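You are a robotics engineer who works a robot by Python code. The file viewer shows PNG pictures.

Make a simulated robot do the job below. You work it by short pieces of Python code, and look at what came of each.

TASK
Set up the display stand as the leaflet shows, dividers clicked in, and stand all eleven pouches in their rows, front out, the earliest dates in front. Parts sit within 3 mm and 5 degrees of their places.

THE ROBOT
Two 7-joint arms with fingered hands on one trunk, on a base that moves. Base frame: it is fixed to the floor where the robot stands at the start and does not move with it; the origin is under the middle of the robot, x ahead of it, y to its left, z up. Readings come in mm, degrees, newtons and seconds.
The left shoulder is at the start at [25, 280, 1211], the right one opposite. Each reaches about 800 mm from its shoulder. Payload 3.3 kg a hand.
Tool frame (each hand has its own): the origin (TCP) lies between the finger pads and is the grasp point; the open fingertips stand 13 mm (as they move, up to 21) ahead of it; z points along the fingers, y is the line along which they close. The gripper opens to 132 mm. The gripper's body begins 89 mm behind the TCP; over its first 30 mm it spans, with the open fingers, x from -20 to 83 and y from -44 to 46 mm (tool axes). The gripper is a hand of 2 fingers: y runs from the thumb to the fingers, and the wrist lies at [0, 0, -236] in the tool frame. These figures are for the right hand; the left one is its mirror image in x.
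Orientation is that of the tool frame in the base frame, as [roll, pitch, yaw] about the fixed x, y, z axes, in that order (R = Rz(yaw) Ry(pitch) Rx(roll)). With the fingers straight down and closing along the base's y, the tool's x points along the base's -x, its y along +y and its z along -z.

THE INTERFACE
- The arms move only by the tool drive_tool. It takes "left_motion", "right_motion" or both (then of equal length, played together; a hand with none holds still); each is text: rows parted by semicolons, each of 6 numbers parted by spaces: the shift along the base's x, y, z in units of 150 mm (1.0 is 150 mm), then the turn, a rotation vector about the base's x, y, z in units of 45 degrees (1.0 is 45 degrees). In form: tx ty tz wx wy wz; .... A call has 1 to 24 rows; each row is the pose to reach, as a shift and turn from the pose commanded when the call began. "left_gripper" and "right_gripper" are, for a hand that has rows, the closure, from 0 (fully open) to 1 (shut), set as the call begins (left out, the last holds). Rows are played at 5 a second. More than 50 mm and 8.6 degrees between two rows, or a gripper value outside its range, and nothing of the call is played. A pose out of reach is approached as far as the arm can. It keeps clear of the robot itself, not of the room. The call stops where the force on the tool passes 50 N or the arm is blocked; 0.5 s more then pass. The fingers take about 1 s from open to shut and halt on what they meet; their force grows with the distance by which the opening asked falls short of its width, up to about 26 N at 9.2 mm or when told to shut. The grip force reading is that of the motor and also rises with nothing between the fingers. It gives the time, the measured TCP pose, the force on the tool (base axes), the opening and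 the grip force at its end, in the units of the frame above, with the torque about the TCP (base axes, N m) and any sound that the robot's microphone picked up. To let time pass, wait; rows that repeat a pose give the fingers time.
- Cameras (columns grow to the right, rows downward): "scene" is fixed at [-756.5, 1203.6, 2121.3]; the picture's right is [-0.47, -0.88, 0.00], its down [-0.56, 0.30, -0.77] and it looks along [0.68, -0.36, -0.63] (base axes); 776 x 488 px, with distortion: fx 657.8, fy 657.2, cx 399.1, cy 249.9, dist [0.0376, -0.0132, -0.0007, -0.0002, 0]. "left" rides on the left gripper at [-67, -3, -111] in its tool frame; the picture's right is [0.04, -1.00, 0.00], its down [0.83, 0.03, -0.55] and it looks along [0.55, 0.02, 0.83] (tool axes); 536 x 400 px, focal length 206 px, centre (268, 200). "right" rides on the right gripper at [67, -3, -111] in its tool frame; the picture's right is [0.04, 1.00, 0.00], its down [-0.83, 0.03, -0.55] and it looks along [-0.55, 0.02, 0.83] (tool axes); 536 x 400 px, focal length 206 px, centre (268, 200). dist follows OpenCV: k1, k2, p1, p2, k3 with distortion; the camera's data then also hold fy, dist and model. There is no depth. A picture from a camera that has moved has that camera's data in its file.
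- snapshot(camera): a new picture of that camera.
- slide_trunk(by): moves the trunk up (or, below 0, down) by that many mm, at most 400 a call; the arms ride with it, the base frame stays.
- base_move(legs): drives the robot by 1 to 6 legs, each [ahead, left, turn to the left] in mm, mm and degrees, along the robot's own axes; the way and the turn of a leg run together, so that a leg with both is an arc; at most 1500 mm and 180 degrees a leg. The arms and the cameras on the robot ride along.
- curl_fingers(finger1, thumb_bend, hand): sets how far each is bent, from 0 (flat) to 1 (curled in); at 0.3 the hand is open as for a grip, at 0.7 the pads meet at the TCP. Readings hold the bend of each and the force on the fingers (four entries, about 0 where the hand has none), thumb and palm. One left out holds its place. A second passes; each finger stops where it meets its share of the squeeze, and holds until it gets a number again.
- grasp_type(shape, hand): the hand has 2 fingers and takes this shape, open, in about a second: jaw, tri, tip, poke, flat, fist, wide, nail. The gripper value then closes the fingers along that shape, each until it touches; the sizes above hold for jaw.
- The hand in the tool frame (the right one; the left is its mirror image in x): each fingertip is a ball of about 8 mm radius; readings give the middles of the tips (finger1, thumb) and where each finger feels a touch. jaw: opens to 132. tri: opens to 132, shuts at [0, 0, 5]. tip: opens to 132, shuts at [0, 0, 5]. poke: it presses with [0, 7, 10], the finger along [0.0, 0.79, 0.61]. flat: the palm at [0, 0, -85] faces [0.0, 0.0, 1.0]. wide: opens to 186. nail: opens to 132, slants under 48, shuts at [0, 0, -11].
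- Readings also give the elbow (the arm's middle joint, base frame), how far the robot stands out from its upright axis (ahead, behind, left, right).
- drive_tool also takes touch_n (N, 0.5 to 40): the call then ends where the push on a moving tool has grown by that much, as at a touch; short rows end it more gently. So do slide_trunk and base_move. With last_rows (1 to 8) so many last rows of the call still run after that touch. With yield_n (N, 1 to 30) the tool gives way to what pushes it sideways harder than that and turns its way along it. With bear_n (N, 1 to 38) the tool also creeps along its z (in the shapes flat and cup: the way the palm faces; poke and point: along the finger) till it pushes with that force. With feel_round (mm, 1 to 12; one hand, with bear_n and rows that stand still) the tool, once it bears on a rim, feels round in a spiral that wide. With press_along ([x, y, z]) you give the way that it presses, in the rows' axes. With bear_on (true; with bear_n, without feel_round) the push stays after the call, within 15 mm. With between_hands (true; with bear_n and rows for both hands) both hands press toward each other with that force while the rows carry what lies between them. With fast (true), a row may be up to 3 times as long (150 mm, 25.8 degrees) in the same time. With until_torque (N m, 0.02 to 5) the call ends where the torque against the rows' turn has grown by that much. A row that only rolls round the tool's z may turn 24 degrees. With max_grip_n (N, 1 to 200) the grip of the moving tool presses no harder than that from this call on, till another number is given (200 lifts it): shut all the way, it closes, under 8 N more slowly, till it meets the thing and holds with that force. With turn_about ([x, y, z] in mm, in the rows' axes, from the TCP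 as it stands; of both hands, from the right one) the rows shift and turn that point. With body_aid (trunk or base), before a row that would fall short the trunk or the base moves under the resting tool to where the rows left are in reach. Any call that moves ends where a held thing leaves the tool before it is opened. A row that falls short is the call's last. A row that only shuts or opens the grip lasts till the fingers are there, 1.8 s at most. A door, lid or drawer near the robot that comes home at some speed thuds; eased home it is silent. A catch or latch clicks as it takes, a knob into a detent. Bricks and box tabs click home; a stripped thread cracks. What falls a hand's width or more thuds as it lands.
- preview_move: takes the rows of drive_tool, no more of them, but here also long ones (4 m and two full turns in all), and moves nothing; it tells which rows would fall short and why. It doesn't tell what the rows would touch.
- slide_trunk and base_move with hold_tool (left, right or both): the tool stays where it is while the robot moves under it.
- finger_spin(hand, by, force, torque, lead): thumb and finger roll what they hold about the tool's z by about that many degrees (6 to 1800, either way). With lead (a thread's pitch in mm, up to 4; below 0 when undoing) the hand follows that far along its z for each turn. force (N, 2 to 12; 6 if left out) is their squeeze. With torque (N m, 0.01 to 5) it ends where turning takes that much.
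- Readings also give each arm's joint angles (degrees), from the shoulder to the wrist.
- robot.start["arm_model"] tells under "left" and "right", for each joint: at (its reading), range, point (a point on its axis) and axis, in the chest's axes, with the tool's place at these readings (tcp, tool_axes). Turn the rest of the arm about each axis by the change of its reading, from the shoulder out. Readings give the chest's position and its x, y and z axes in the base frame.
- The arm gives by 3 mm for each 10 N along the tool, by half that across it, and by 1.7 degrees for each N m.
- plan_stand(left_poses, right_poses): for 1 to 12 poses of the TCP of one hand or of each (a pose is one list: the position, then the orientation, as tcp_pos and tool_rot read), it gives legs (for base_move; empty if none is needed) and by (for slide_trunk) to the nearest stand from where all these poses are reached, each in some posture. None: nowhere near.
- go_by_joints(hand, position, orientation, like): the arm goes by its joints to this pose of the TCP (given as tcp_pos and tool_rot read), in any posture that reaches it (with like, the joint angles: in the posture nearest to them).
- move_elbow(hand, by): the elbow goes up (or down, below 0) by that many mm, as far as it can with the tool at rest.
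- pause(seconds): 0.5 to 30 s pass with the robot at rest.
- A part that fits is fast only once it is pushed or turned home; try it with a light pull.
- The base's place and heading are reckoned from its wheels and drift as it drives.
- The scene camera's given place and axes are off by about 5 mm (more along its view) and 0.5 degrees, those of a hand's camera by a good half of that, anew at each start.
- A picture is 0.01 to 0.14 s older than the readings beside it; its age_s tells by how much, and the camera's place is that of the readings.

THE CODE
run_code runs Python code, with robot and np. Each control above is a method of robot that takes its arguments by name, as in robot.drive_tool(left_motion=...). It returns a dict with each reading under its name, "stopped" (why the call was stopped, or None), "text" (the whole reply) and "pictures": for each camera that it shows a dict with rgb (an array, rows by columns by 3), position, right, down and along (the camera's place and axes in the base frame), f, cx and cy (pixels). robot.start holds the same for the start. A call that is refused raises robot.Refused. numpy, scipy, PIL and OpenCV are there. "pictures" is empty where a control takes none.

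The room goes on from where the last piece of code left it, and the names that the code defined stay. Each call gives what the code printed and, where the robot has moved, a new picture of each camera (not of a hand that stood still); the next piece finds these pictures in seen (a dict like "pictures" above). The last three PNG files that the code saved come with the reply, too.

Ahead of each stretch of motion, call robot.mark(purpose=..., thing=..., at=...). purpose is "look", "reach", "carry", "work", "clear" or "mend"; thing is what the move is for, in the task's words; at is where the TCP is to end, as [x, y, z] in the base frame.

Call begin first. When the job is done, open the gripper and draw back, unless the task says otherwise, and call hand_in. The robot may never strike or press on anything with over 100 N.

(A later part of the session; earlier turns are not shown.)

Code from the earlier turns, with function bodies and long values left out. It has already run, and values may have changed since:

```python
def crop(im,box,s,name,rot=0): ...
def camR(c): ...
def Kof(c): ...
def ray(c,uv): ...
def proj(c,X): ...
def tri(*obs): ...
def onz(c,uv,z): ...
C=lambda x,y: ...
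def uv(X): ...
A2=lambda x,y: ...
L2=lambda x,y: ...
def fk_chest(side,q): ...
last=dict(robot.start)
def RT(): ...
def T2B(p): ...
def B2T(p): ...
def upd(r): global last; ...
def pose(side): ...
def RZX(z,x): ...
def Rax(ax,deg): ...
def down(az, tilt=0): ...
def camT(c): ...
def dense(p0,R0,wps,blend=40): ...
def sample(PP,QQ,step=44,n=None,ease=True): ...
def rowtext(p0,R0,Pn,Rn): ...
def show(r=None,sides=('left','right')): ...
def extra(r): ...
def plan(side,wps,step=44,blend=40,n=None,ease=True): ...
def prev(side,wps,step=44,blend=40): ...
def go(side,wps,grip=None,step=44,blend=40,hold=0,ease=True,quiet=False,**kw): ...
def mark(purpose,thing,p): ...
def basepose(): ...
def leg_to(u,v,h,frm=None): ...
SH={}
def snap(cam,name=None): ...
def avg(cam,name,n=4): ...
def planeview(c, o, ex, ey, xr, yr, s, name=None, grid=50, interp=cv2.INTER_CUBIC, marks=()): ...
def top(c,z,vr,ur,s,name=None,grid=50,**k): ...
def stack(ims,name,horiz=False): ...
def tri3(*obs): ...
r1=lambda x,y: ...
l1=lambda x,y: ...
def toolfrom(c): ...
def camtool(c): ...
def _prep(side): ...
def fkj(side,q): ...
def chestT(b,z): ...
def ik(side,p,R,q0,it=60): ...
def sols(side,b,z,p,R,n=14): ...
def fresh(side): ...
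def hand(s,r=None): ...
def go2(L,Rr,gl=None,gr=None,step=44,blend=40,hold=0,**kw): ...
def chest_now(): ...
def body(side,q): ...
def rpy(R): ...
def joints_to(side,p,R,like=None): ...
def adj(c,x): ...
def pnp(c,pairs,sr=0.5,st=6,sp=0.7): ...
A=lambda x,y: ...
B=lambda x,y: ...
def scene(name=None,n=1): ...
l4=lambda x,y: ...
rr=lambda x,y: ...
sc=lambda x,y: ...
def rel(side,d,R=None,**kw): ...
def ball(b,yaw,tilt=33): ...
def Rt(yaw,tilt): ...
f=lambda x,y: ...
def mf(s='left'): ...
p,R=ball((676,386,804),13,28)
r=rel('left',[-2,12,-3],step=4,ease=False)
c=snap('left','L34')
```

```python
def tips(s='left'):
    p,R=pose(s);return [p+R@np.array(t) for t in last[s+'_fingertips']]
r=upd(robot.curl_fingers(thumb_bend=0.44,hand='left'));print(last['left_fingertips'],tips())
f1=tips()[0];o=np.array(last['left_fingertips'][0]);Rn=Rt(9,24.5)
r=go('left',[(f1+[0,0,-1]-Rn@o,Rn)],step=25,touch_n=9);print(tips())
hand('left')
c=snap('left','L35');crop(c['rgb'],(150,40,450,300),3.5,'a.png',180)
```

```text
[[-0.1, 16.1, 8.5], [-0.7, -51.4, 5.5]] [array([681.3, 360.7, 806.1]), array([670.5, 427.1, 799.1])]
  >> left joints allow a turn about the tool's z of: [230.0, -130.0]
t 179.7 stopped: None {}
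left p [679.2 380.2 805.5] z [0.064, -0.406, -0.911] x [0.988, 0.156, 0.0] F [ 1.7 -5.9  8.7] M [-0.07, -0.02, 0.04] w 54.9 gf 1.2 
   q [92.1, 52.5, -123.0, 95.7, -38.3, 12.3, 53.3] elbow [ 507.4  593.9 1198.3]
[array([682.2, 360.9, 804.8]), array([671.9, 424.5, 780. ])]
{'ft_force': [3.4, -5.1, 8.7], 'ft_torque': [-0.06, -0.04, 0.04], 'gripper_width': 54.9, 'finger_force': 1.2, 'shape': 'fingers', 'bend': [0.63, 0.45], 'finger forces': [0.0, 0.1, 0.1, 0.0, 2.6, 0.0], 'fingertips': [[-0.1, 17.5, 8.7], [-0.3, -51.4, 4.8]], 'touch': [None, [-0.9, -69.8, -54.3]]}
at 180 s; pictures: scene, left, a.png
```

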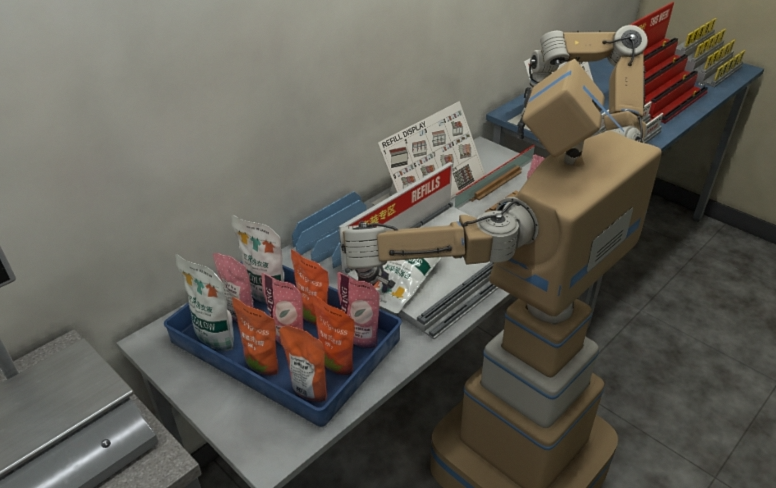

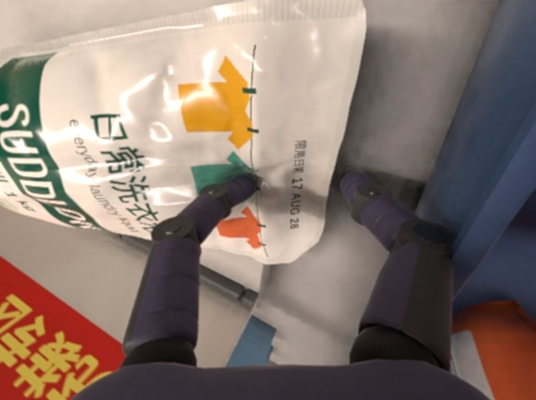

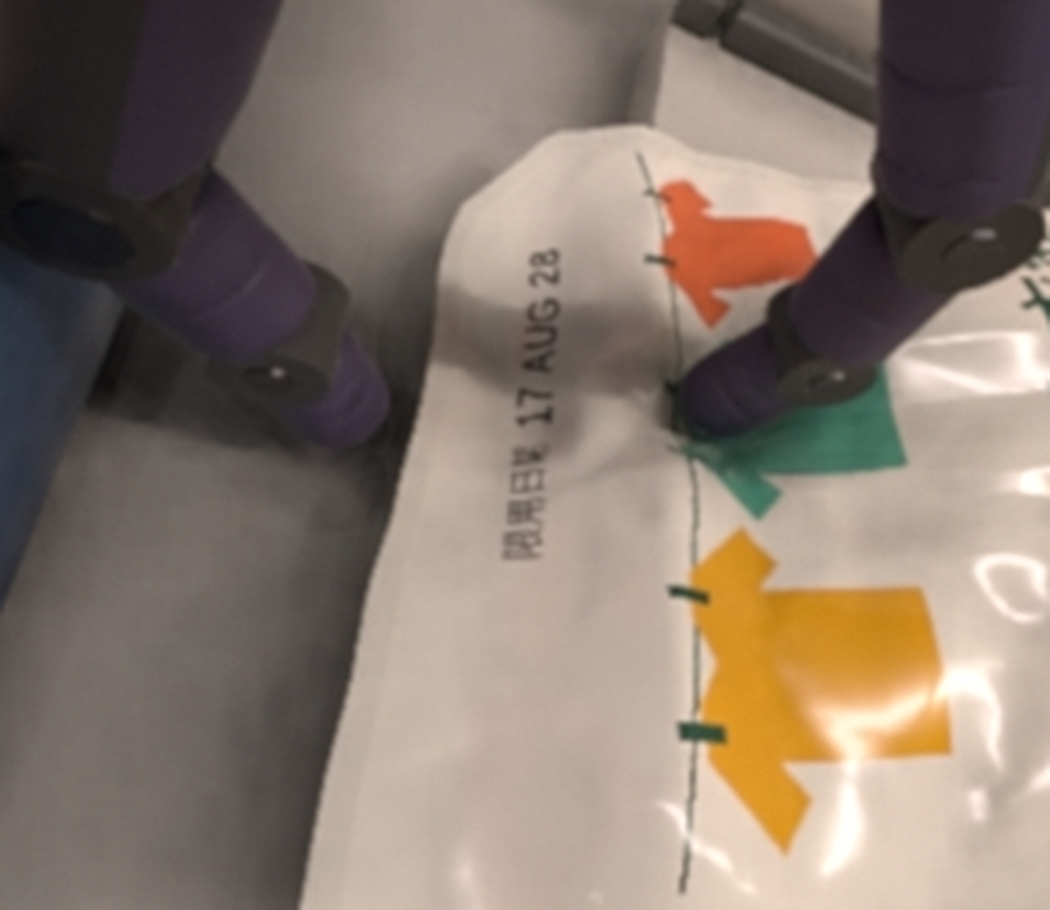

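```python
r=upd(robot.curl_fingers(thumb_bend=0.55,hand='left'));print(tips())
f1=tips()[0];o=np.array(last['left_fingertips'][0]);Rn=Rt(9,31)
r=go('left',[(f1-Rn@o,Rn)],step=25,touch_n=9);print(tips())
r=upd(robot.curl_fingers(thumb_bend=0.63,hand='left'));print(tips())
hand('left')
c=snap('left','L36');crop(c['rgb'],(150,40,450,300),3.5,'a.png',180)
```

```text
[array([681.1, 362.8, 806.3]), array([673.2, 411.1, 786.8])]
  >> left joints allow a turn about the tool's z of: [230.0, -130.0]
t 184.2 stopped: None {}
left p [678.2 381.3 804. ] z [0.083, -0.511, -0.855] x [0.987, 0.16, -0.0] F [ 0.4 -2.   7.8] M [-0.16, -0.04, 0.04] w 38.3 gf 0.1 
   q [88.5, 56.0, -121.9, 93.2, -32.6, 17.8, 49.1] elbow [ 492.2  605.  1183.5]
[array([681.7, 362.4, 806.9]), array([674.1, 408.1, 781.7])]
[array([681.7, 362.4, 806.8]), array([675.2, 398. , 788.7])]
{'ft_force': [1.1, -1.3, 7.4], 'mean force': [1.03, -1.68, 7.1], 'ft_torque': [-0.16, -0.11, 0.02], 'gripper_width': 24.6, 'finger_force': 0.0, 'shape': 'fingers', 'bend': [0.63, 0.63], 'finger forces': [0.0, 0.0, 0.0, 0.0, 0.0, 0.0], 'fingertips': [[0.4, 17.9, 7.5], [-0.3, -22.4, 4.2]]}
at 185 s; pictures: scene, left, a.png
```

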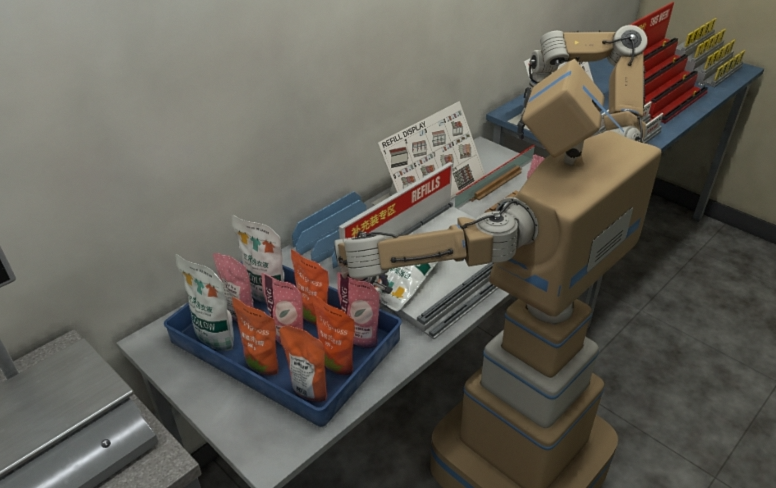

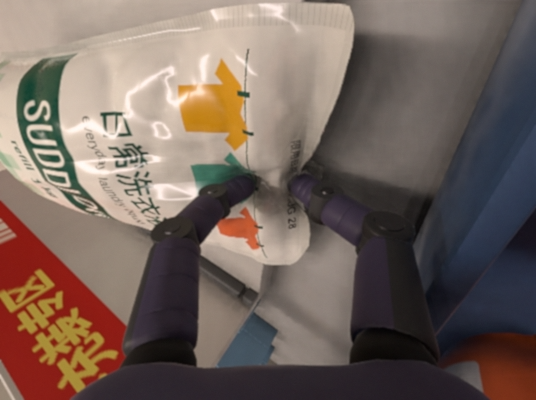

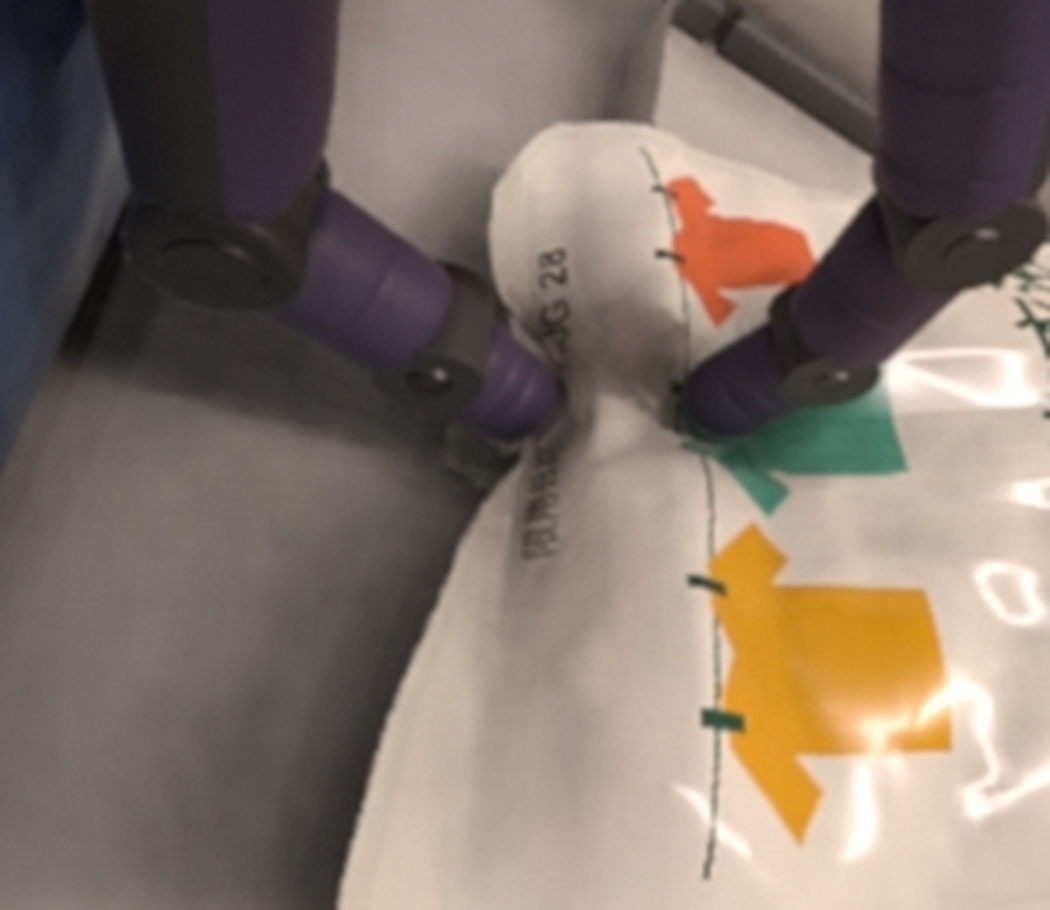

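```python
mark('mend','white pouch',(700,410,805))
r=go('left',[ball((675,404,806),16,33),ball((674,418,812),45,33),ball((673,426,806),72,33)],grip=0.62,step=30,blend=8)
c=avg('left','L37',2);print(c['position'])
top(c,795,(460,330),(760,570),4,'b.png',grid=10)
```

```text
>> left joints allow a turn about the tool's z of: [280.0, -70.0]
t 188.8 stopped: None {}
left p [695.6 419.7 824.8] z [0.494, -0.203, -0.845] x [0.373, 0.928, -0.005] F [ 0.1 -0.1 -0.2] M [-0.04, -0.02, 0.02] w 50.6 gf 0.0 
   q [83.5, 67.1, -116.1, 117.1, -27.6, -27.5, 101.7] elbow [ 446.2  633.5 1184.8]
[613.6 381.5 916.5]
at 189 s; pictures: scene, left, b.png
```

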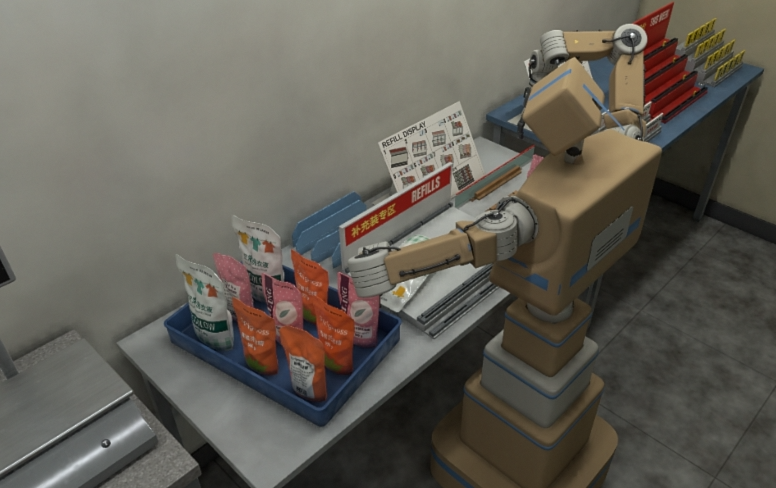

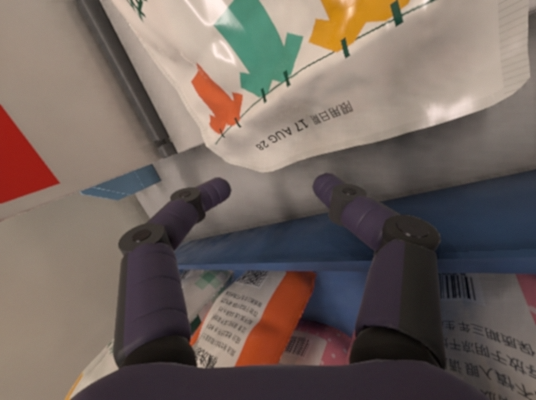

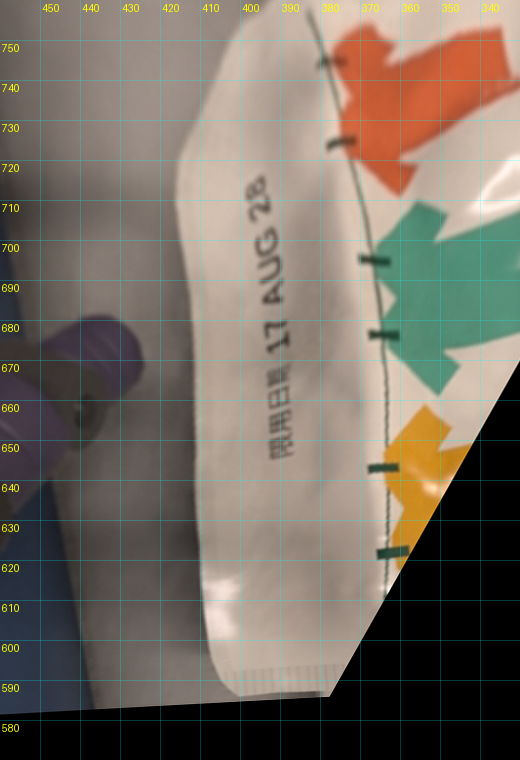

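```python
mark('reach','white pouch lying on the stand',(680,368,824))
w=[ball((674,423,782),72,33),ball((676,391.5,782),72,33),ball((676,391.5,795),68,35)]
r=go('left',w,step=8,blend=2,touch_n=6,ease=False)
c=snap('left','L38');crop(c['rgb'],(130,40,430,300),3,'b.png',180)
if not r['stopped']: r=go('left',[ball((677,391,798),45,38),ball((677,391,799),13,39)],step=34,blend=8,touch_n=7)
c=snap('left','L39');crop(c['rgb'],(0,0,536,400),2.2,'a.png',180);hand('left');print(tips())
```

```text
>> left joints allow a turn about the tool's z of: [270.0, -70.0]
t 191.9 stopped: None {}
left p [697.8 382.2 816.6] z [0.516, -0.246, -0.82] x [0.435, 0.9, 0.003] F [ 0.5  3.8 -0.7] M [0.01, -0.0, 0.01] w 49.2 gf 0.1 
   q [79.2, 63.1, -115.0, 117.5, -22.3, -31.1, 97.7] elbow [ 453.6  621.3 1168.8]
  >> left joints allow a turn about the tool's z of: [230.0, -130.0]
t 194.6 stopped: None {}
left p [678.6 367.1 824. ] z [0.092, -0.624, -0.776] x [0.988, 0.155, -0.007] F [-0.3  0.9 -0.4] M [0.01, -0.0, 0.03] w 50.2 gf 0.1 
   q [87.4, 58.1, -121.7, 92.5, -26.8, 24.5, 48.7] elbow [ 481.9  609.1 1188. ]
{'ft_force': [-0.6, 0.8, -0.4], 'ft_torque': [0.01, 0.0, 0.03], 'gripper_width': 50.2, 'finger_force': 0.1, 'shape': 'jaw', 'bend': [0.55, 0.55], 'finger forces': [0.0, 0.0, 0.0, 0.0, 0.0, 0.0], 'fingertips': [[0.7, 33.0, 4.8], [-0.3, -32.5, 3.9]]}
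[array([683.9, 338.9, 841.1]), array([674.7, 389.5, 800.5])]
at 195 s; pictures: scene, left, b.png, a.png
```

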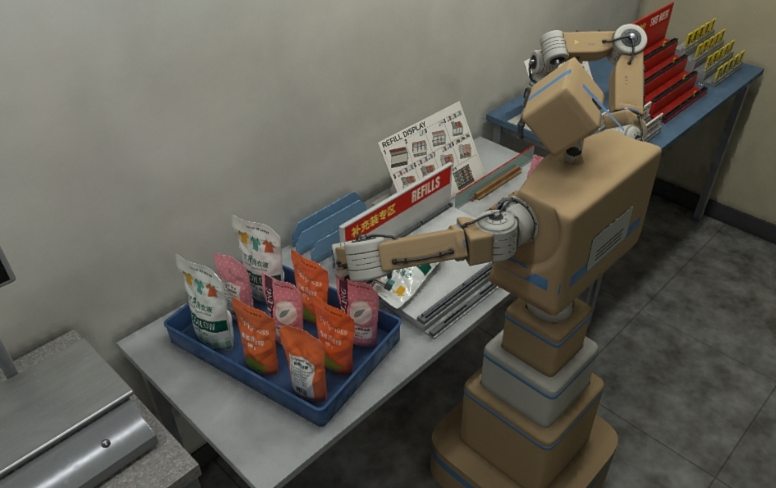

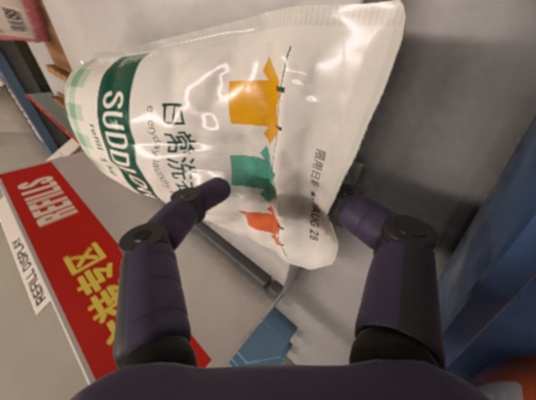

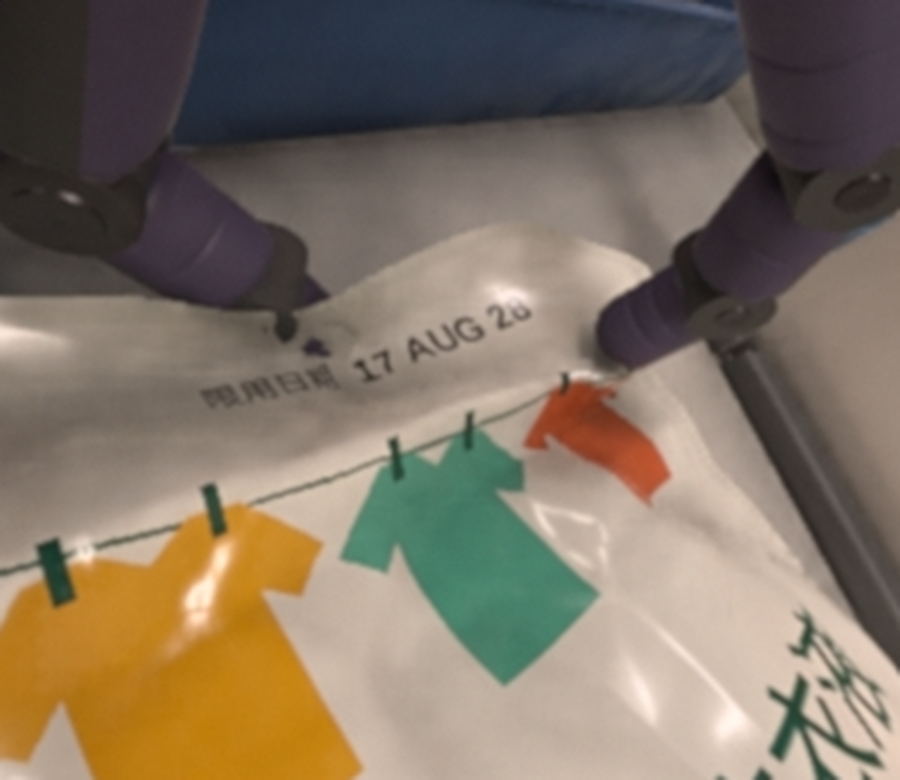

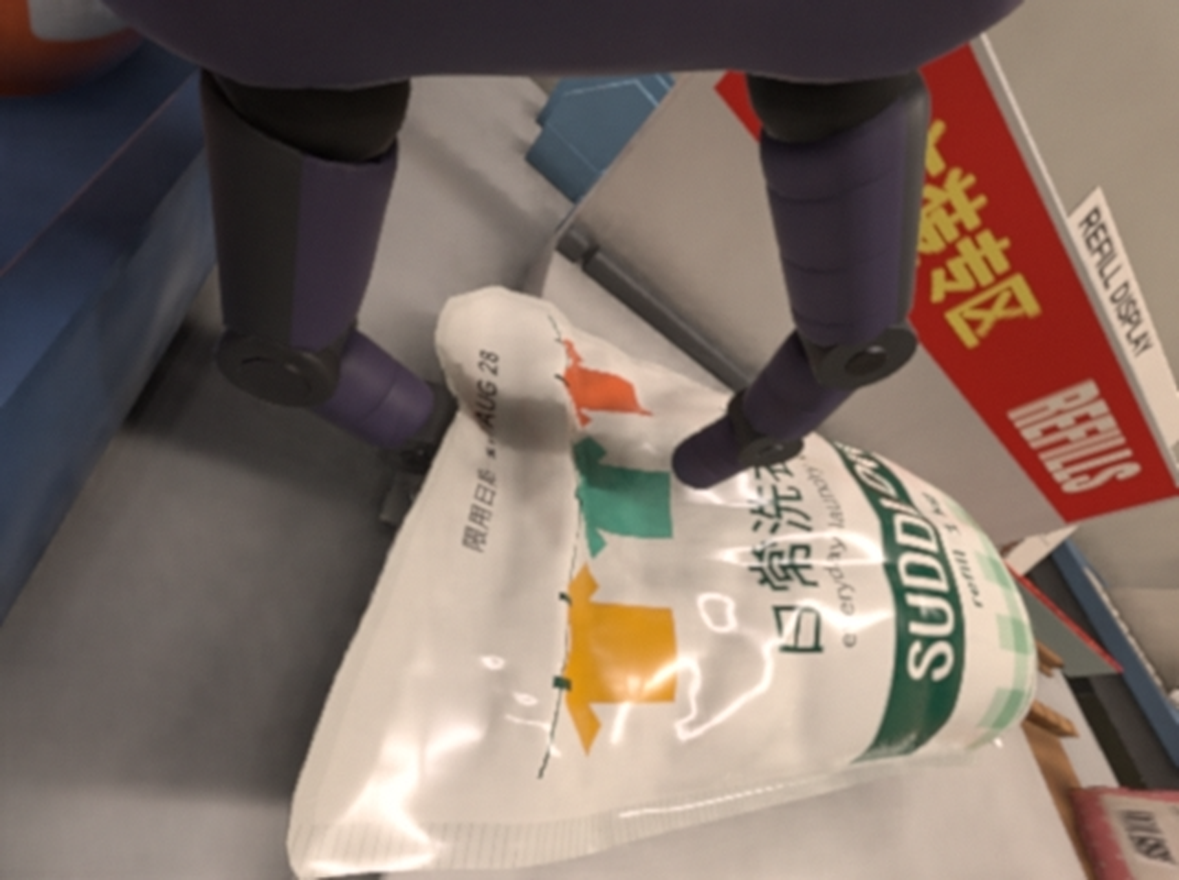

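```python
c=snap('left','l0.png'); s=scene('s0.png')
```

```text
at 195 s; pictures: none, as the robot has not moved
```

```python
crop(c['rgb'],(0,0,536,400),2,'a.png'); crop(s['rgb'],(0,0,776,488),2,'b.png')
print(list(SH.keys()))
```

```text
['S0', 'R0', 'L0', 'R1', 'L1', 'S1', 'R2', 'R3', 'R4', 'R5', 'L2', 'S2', 'R6', 'R7', 'L3', 'R8', 'S3', 'R9', 'R10', 'R11', 'R12', 'R13', 'R14', 'L4', 'tmp', 'S4', 'L5', 'L6', 'L7', 'L8', 'L9', 'L10', 'L11', 'L12', 'L13', 'L14', 'L15', 'L16', 'L17', 'S5', 'L18', 'L19', 'L20', 'L21', 'L22', 'L23', 'L24', 'L25', 'L26', 'L27', 'L28', 'S6', 'R15', 'L29', 'S7', 'L30', 'L31', 'L32', 'L33', 'L34', 'L35', 'L36', 'L37', 'L38', 'L39', 'l0.png', 's0.png']
at 195 s; pictures: a.png, b.png
```

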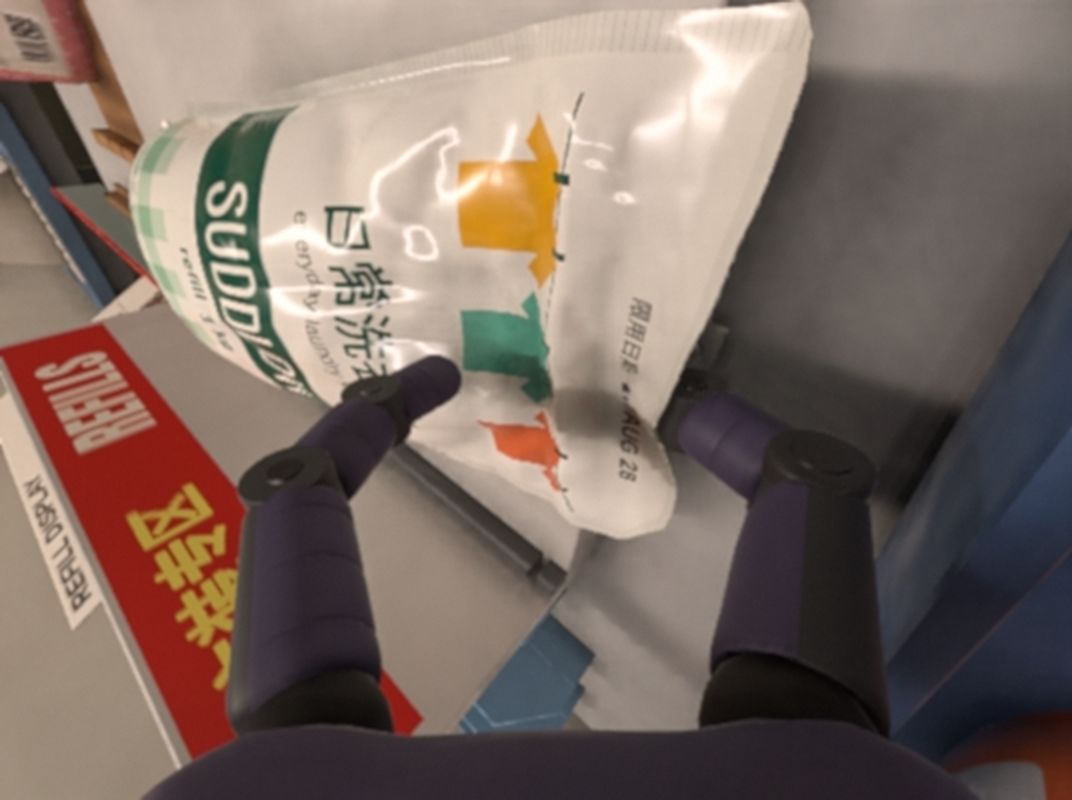

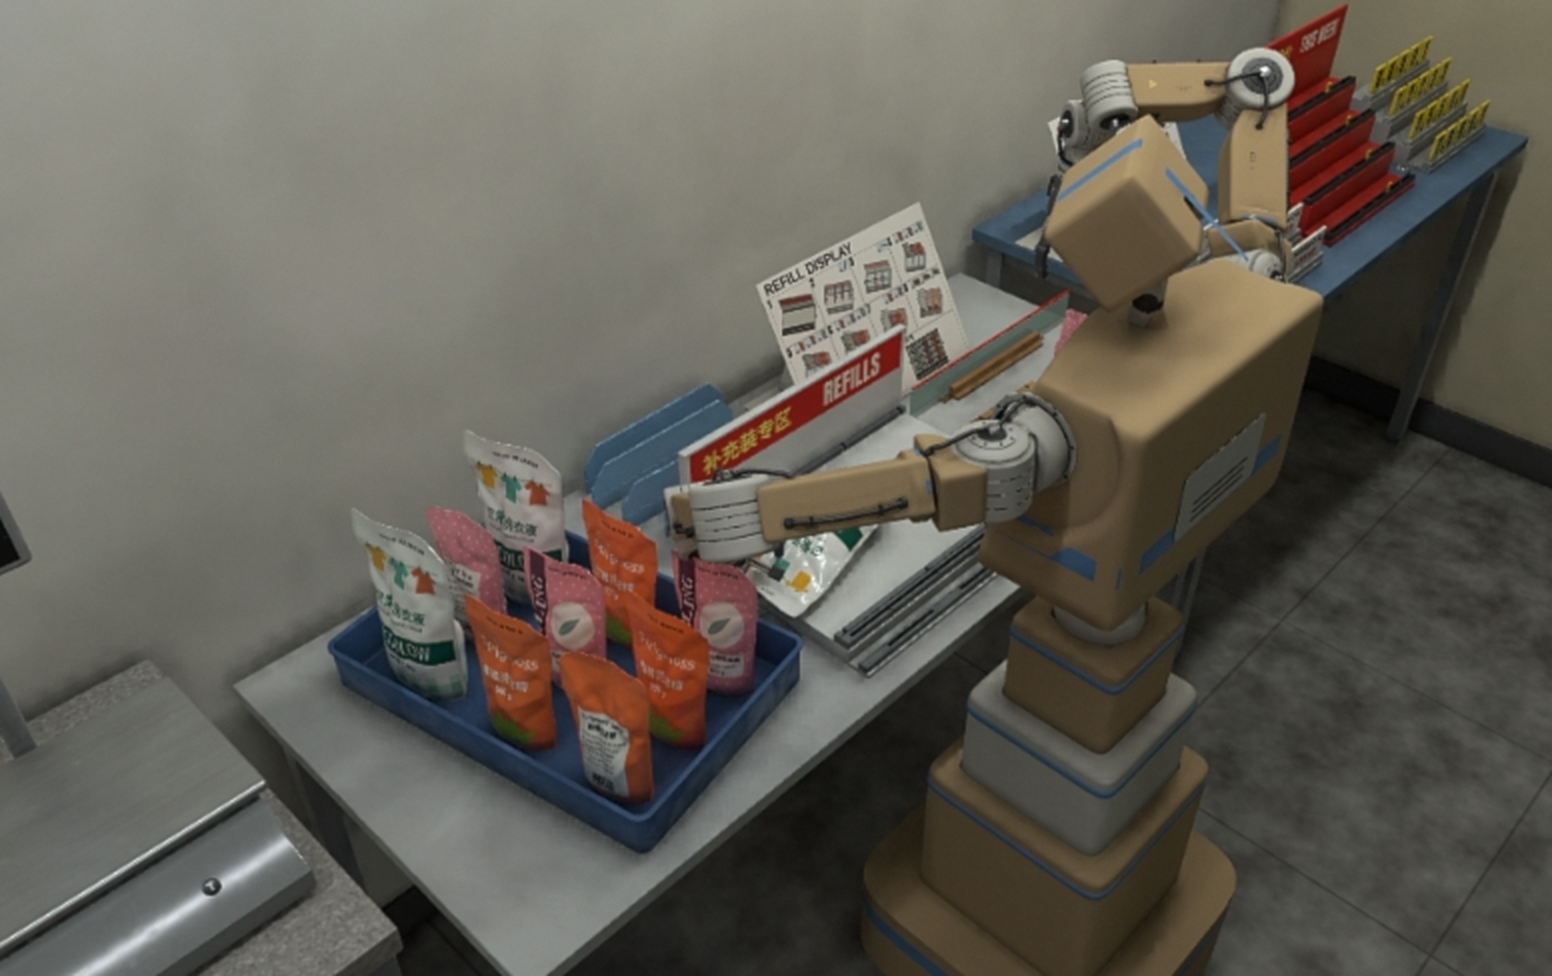

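```python
p,R=pose('left')
mark('reach','white pouch',p+[0,-3,6])
r=rel('left',[0,-3,6],grip=1.0,hold=4)
hand('left'); print(tips('left'))
c=snap('left','L40');crop(c['rgb'],(0,0,536,400),2,'a.png')
```

```text
>> left joints allow a turn about the tool's z of: [230.0, -130.0]
t 196.4 stopped: None {}
left p [679.4 363.3 830.7] z [0.095, -0.624, -0.776] x [0.988, 0.156, -0.005] F [-1.2  2.1 -0.3] M [0.03, 0.01, 0.03] w 14.6 gf 0.1 
   q [88.5, 58.4, -121.3, 93.7, -27.9, 24.0, 49.4] elbow [ 481.7  609.1 1191.8]
{'ft_force': [-1.8, 1.6, -0.3], 'mean force': [-1.68, 2.22, -0.21], 'ft_torque': [0.03, 0.02, 0.03], 'gripper_width': 14.6, 'finger_force': 0.1, 'shape': 'jaw', 'bend': [0.66, 0.65], 'finger forces': [0.0, 0.1, 0.0, 0.1, 0.0, 0.1], 'fingertips': [[0.1, 15.9, 4.5], [-0.6, -18.8, 6.3]]}
[array([681.9, 348.4, 837.2]), array([677.1, 373.7, 814. ])]
at 197 s; pictures: scene, left, a.png
```

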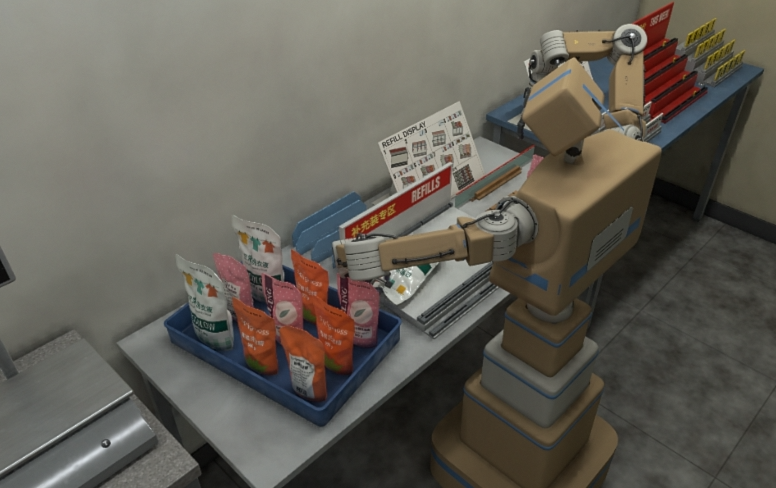

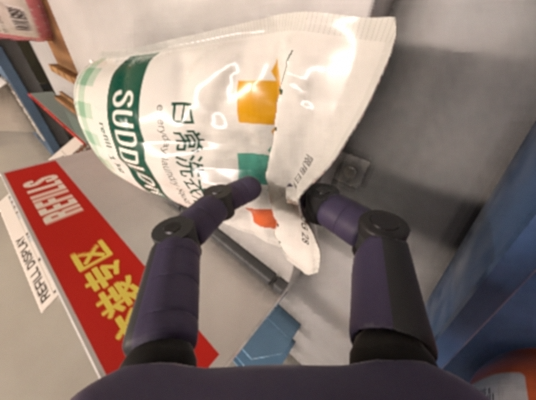

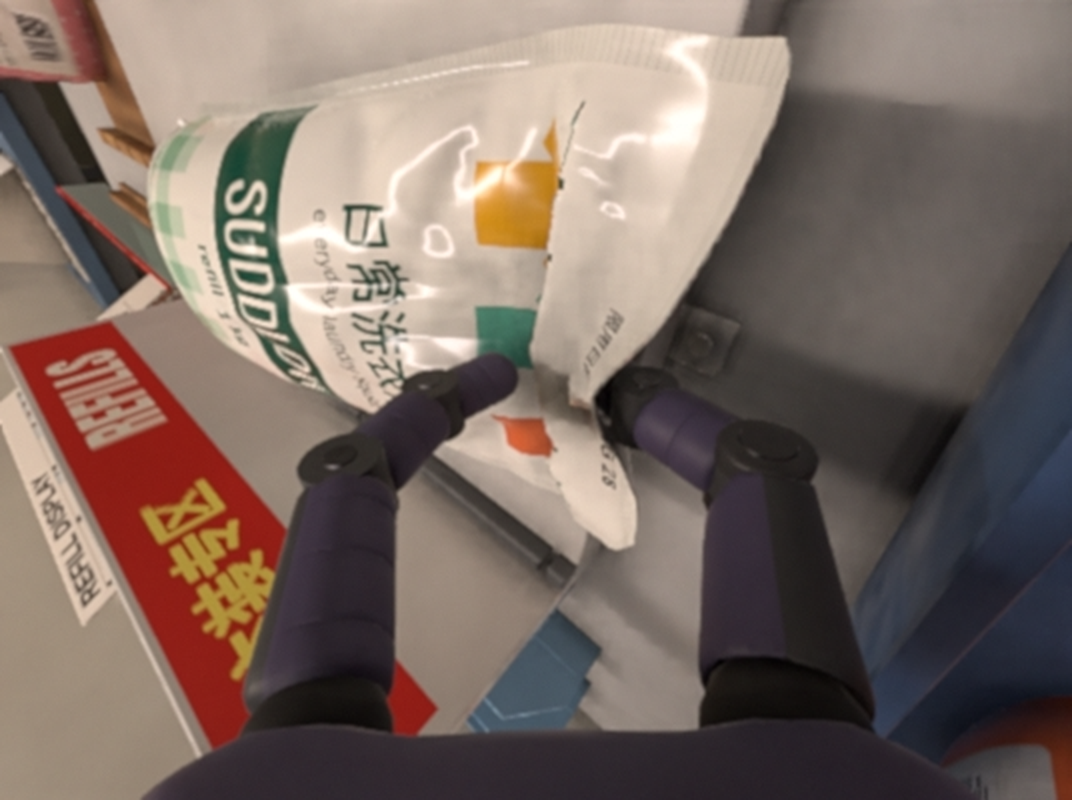

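```python
r=upd(robot.pause(seconds=0.5));hand('left');print(tips('left'))
c=snap('left','L41');crop(c['rgb'],(100,50,450,330),3,'a.png')
```

```text
{'ft_force': [-1.7, 2.3, 0.3], 'mean force': [-1.26, 1.85, -0.19], 'ft_torque': [-0.03, 0.03, 0.01], 'gripper_width': 7.1, 'finger_force': 23.7, 'shape': 'jaw', 'bend': [0.77, 0.63], 'finger forces': [0.0, 0.1, 0.0, 0.0, 0.1, 0.0], 'fingertips': [[0.3, -5.5, -0.4], [0.2, -23.4, 5.9]]}
[array([679.2, 368.5, 828.8]), array([677.5, 378.3, 812.7])]
at 200 s; pictures: scene, left, a.png
```

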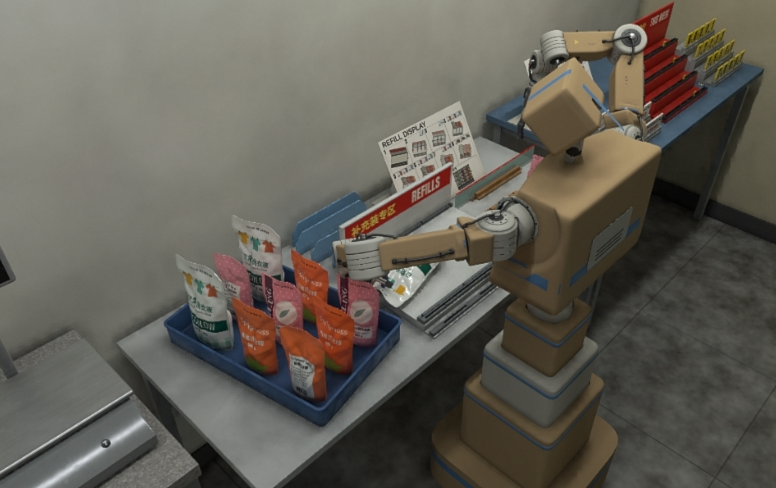

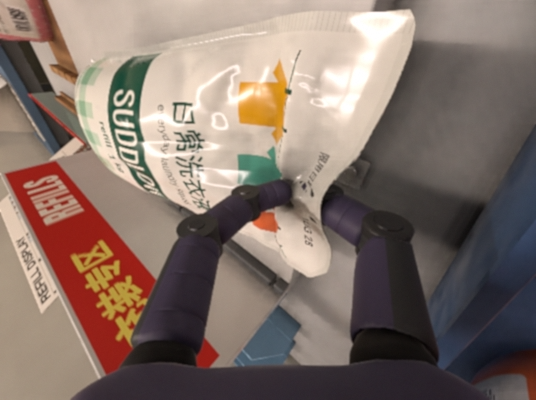

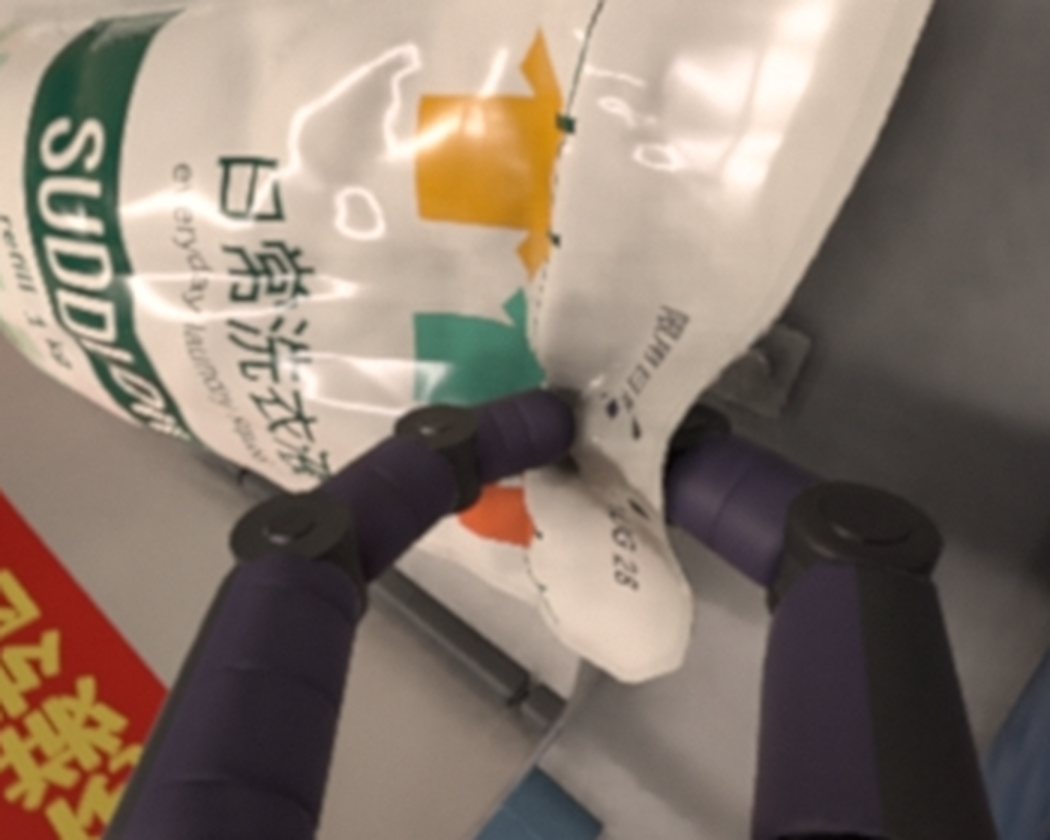

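```python
r=upd(robot.curl_fingers(finger1=0.82,thumb_bend=0.82,hand='left'));extra(r);hand('left');print(tips('left'))
c=snap('left','L42');crop(c['rgb'],(100,50,450,330),3,'a.png')
```

```text
{'ft_force': [-2.0, 2.0, -2.1], 'mean force': [-1.15, 2.03, -0.93], 'ft_torque': [-0.04, -0.03, 0.03], 'gripper_width': 2.1, 'finger_force': 0.0, 'shape': 'fingers', 'bend': [0.74, 0.67], 'finger forces': [0.0, 0.0, 0.0, 0.0, 0.1, 0.0], 'fingertips': [[-0.1, 4.5, -2.9], [0.3, -12.7, 4.6]]}
[array([679.9, 362.8, 836.9]), array([678.8, 371.3, 820.2])]
at 203 s; pictures: scene, left, a.png
```

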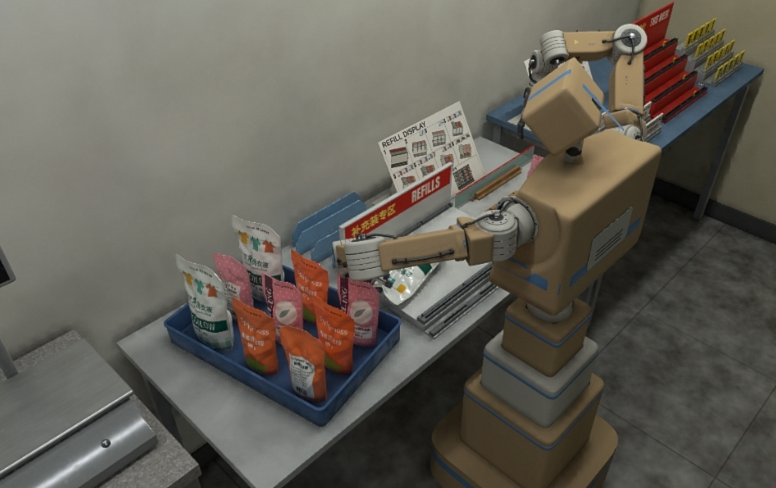

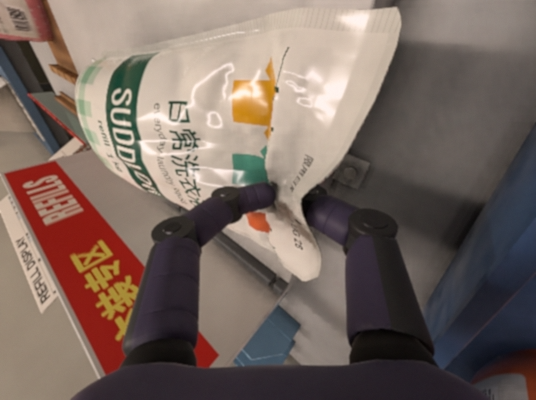

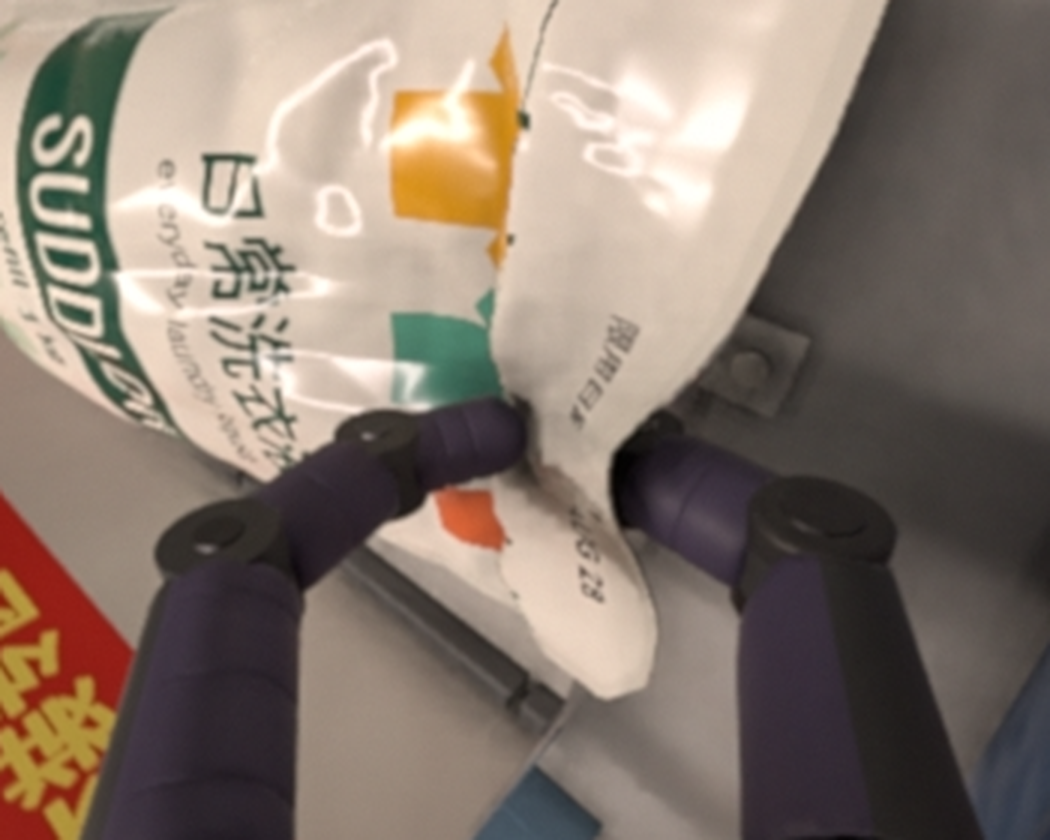

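```python
W=[((682,318,935),Rt(9,27)),((695,245,1020),Rt(9,12)),((700,215,1060),Rt(9,4))]
prev('left',W+[((700,215,1110),Rt(9,0))])
for P_,R_ in [((700,215,1110),Rt(9,0)),((715,385,1110),down(9,0)),((748,424,1105),down(7,-5)),((800,434,1100),down(5,-10)),((800,434,1030),down(5,-10))]:
    s_=sols('left',basepose(),1211,P_,R_,8)
    print(P_,[(round(x[0]),np.round(x[1]).tolist()) for x in s_[:2]])
```

```text
9 rows: every row is in reach
left fingertips at the last pose, as now bent (base frame): [[603.0, 414.0, 1111.0], [595.0, 429.0, 1106.0]]
(700, 215, 1110) []
(715, 385, 1110) [(1, [137.0, 24.0, -127.0, 82.0, -83.0, 43.0, 56.0]), (1, [137.0, 24.0, -127.0, 81.0, -83.0, 42.0, 56.0])]
(748, 424, 1105) [(9, [138.0, 26.0, -135.0, 79.0, -75.0, 40.0, 50.0]), (8, [142.0, -12.0, 139.0, 84.0, 57.0, 48.0, 121.0])]
(800, 434, 1100) [(4, [127.0, -11.0, 119.0, 62.0, 80.0, 34.0, 137.0]), (3, [137.0, -7.0, 144.0, 74.0, 51.0, 47.0, 119.0])]
(800, 434, 1030) [(11, [127.0, -12.0, 133.0, 77.0, 58.0, 32.0, 120.0]), (8, [122.0, -15.0, 124.0, 74.0, 67.0, 27.0, 126.0])]
at 204 s; pictures: scene
```

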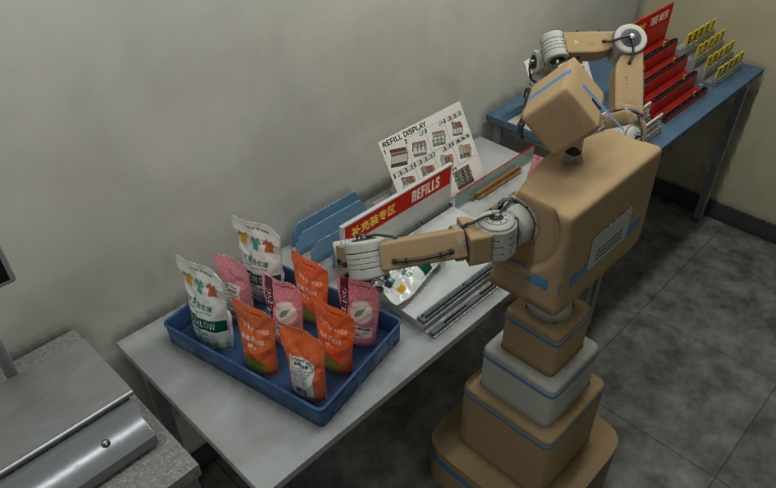

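```python
mark('carry','white pouch',(698,225,1040))
r=go('left',[((682,318,935),Rt(9,27)),((693,255,1008),Rt(9,12)),((698,225,1040),Rt(9,3))],step=26)
hand('left')
```

```text
>> left joints allow a turn about the tool's z of: [270.0, -90.0]
t 206.4 stopped: None {}
left p [ 699.   222.7 1039.4] z [0.007, -0.059, -0.998] x [0.988, 0.153, -0.002] F [-0.3 -0.2 -5.6] M [0.01, -0.01, -0.02] w 2.5 gf 0.1 
   q [125.5, 10.9, -113.7, 88.7, -70.4, 34.0, 87.0] elbow [ 554.   405.4 1365. ]
{'ft_force': [-0.2, -0.3, -5.6], 'ft_torque': [0.01, -0.01, -0.02], 'gripper_width': 2.5, 'finger_force': 0.1, 'shape': 'fingers', 'bend': [0.69, 0.69], 'finger forces': [0.0, 0.1, 0.0, 0.0, 0.0, 0.0], 'fingertips': [[-0.3, 12.6, 1.3], [-0.1, -6.0, 2.1]]}
at 206 s; pictures: scene, left
```

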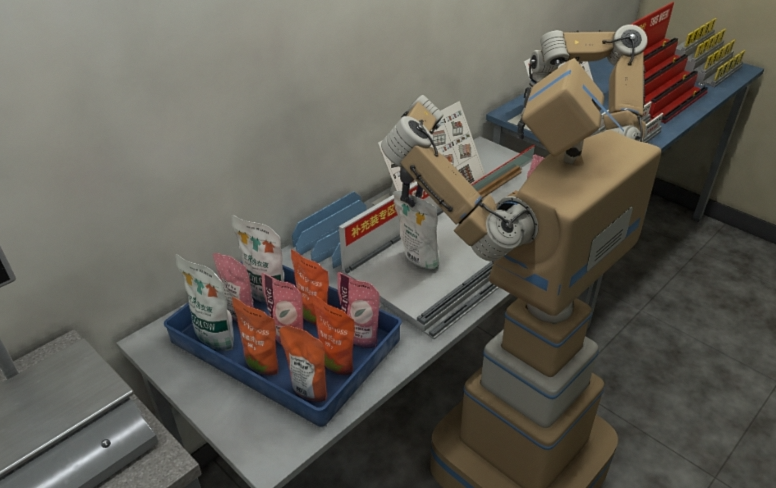

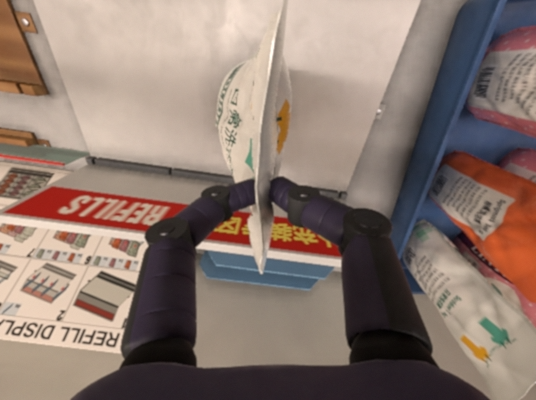

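```python
mark('carry','white pouch',(699,223,1100))
r=upd(robot.slide_trunk(by=60));extra(r);show(r,('left',));hand('left')
c=snap('left','L43');s=scene('S8')
crop(c['rgb'],(130,0,400,300),3,'a.png');crop(s['rgb'],(320,130,500,330),5,'b.png')
```

```text
t 207.9 stopped: None {}
left p [ 699.9  222.6 1095.4] z [0.011, -0.048, -0.999] x [0.988, 0.151, 0.003] F [ -0.6  -1.5 -10. ] M [0.03, -0.02, -0.02] w 2.7 gf 0.0 
   q [116.7, 11.9, -101.2, 84.8, -83.7, 26.0, 81.7] elbow [ 570.3  405.9 1393.8]
{'ft_force': [-0.1, -1.6, -10.0], 'ft_torque': [0.04, -0.01, -0.02], 'gripper_width': 2.7, 'finger_force': 0.0, 'shape': 'fingers', 'bend': [0.67, 0.71], 'finger forces': [0.1, 0.0, 0.0, 0.1, 0.0, 0.0], 'fingertips': [[0.0, 13.3, 3.9], [0.8, -2.9, 1.7]]}
at 208 s; pictures: scene, right, left, a.png, b.png
```

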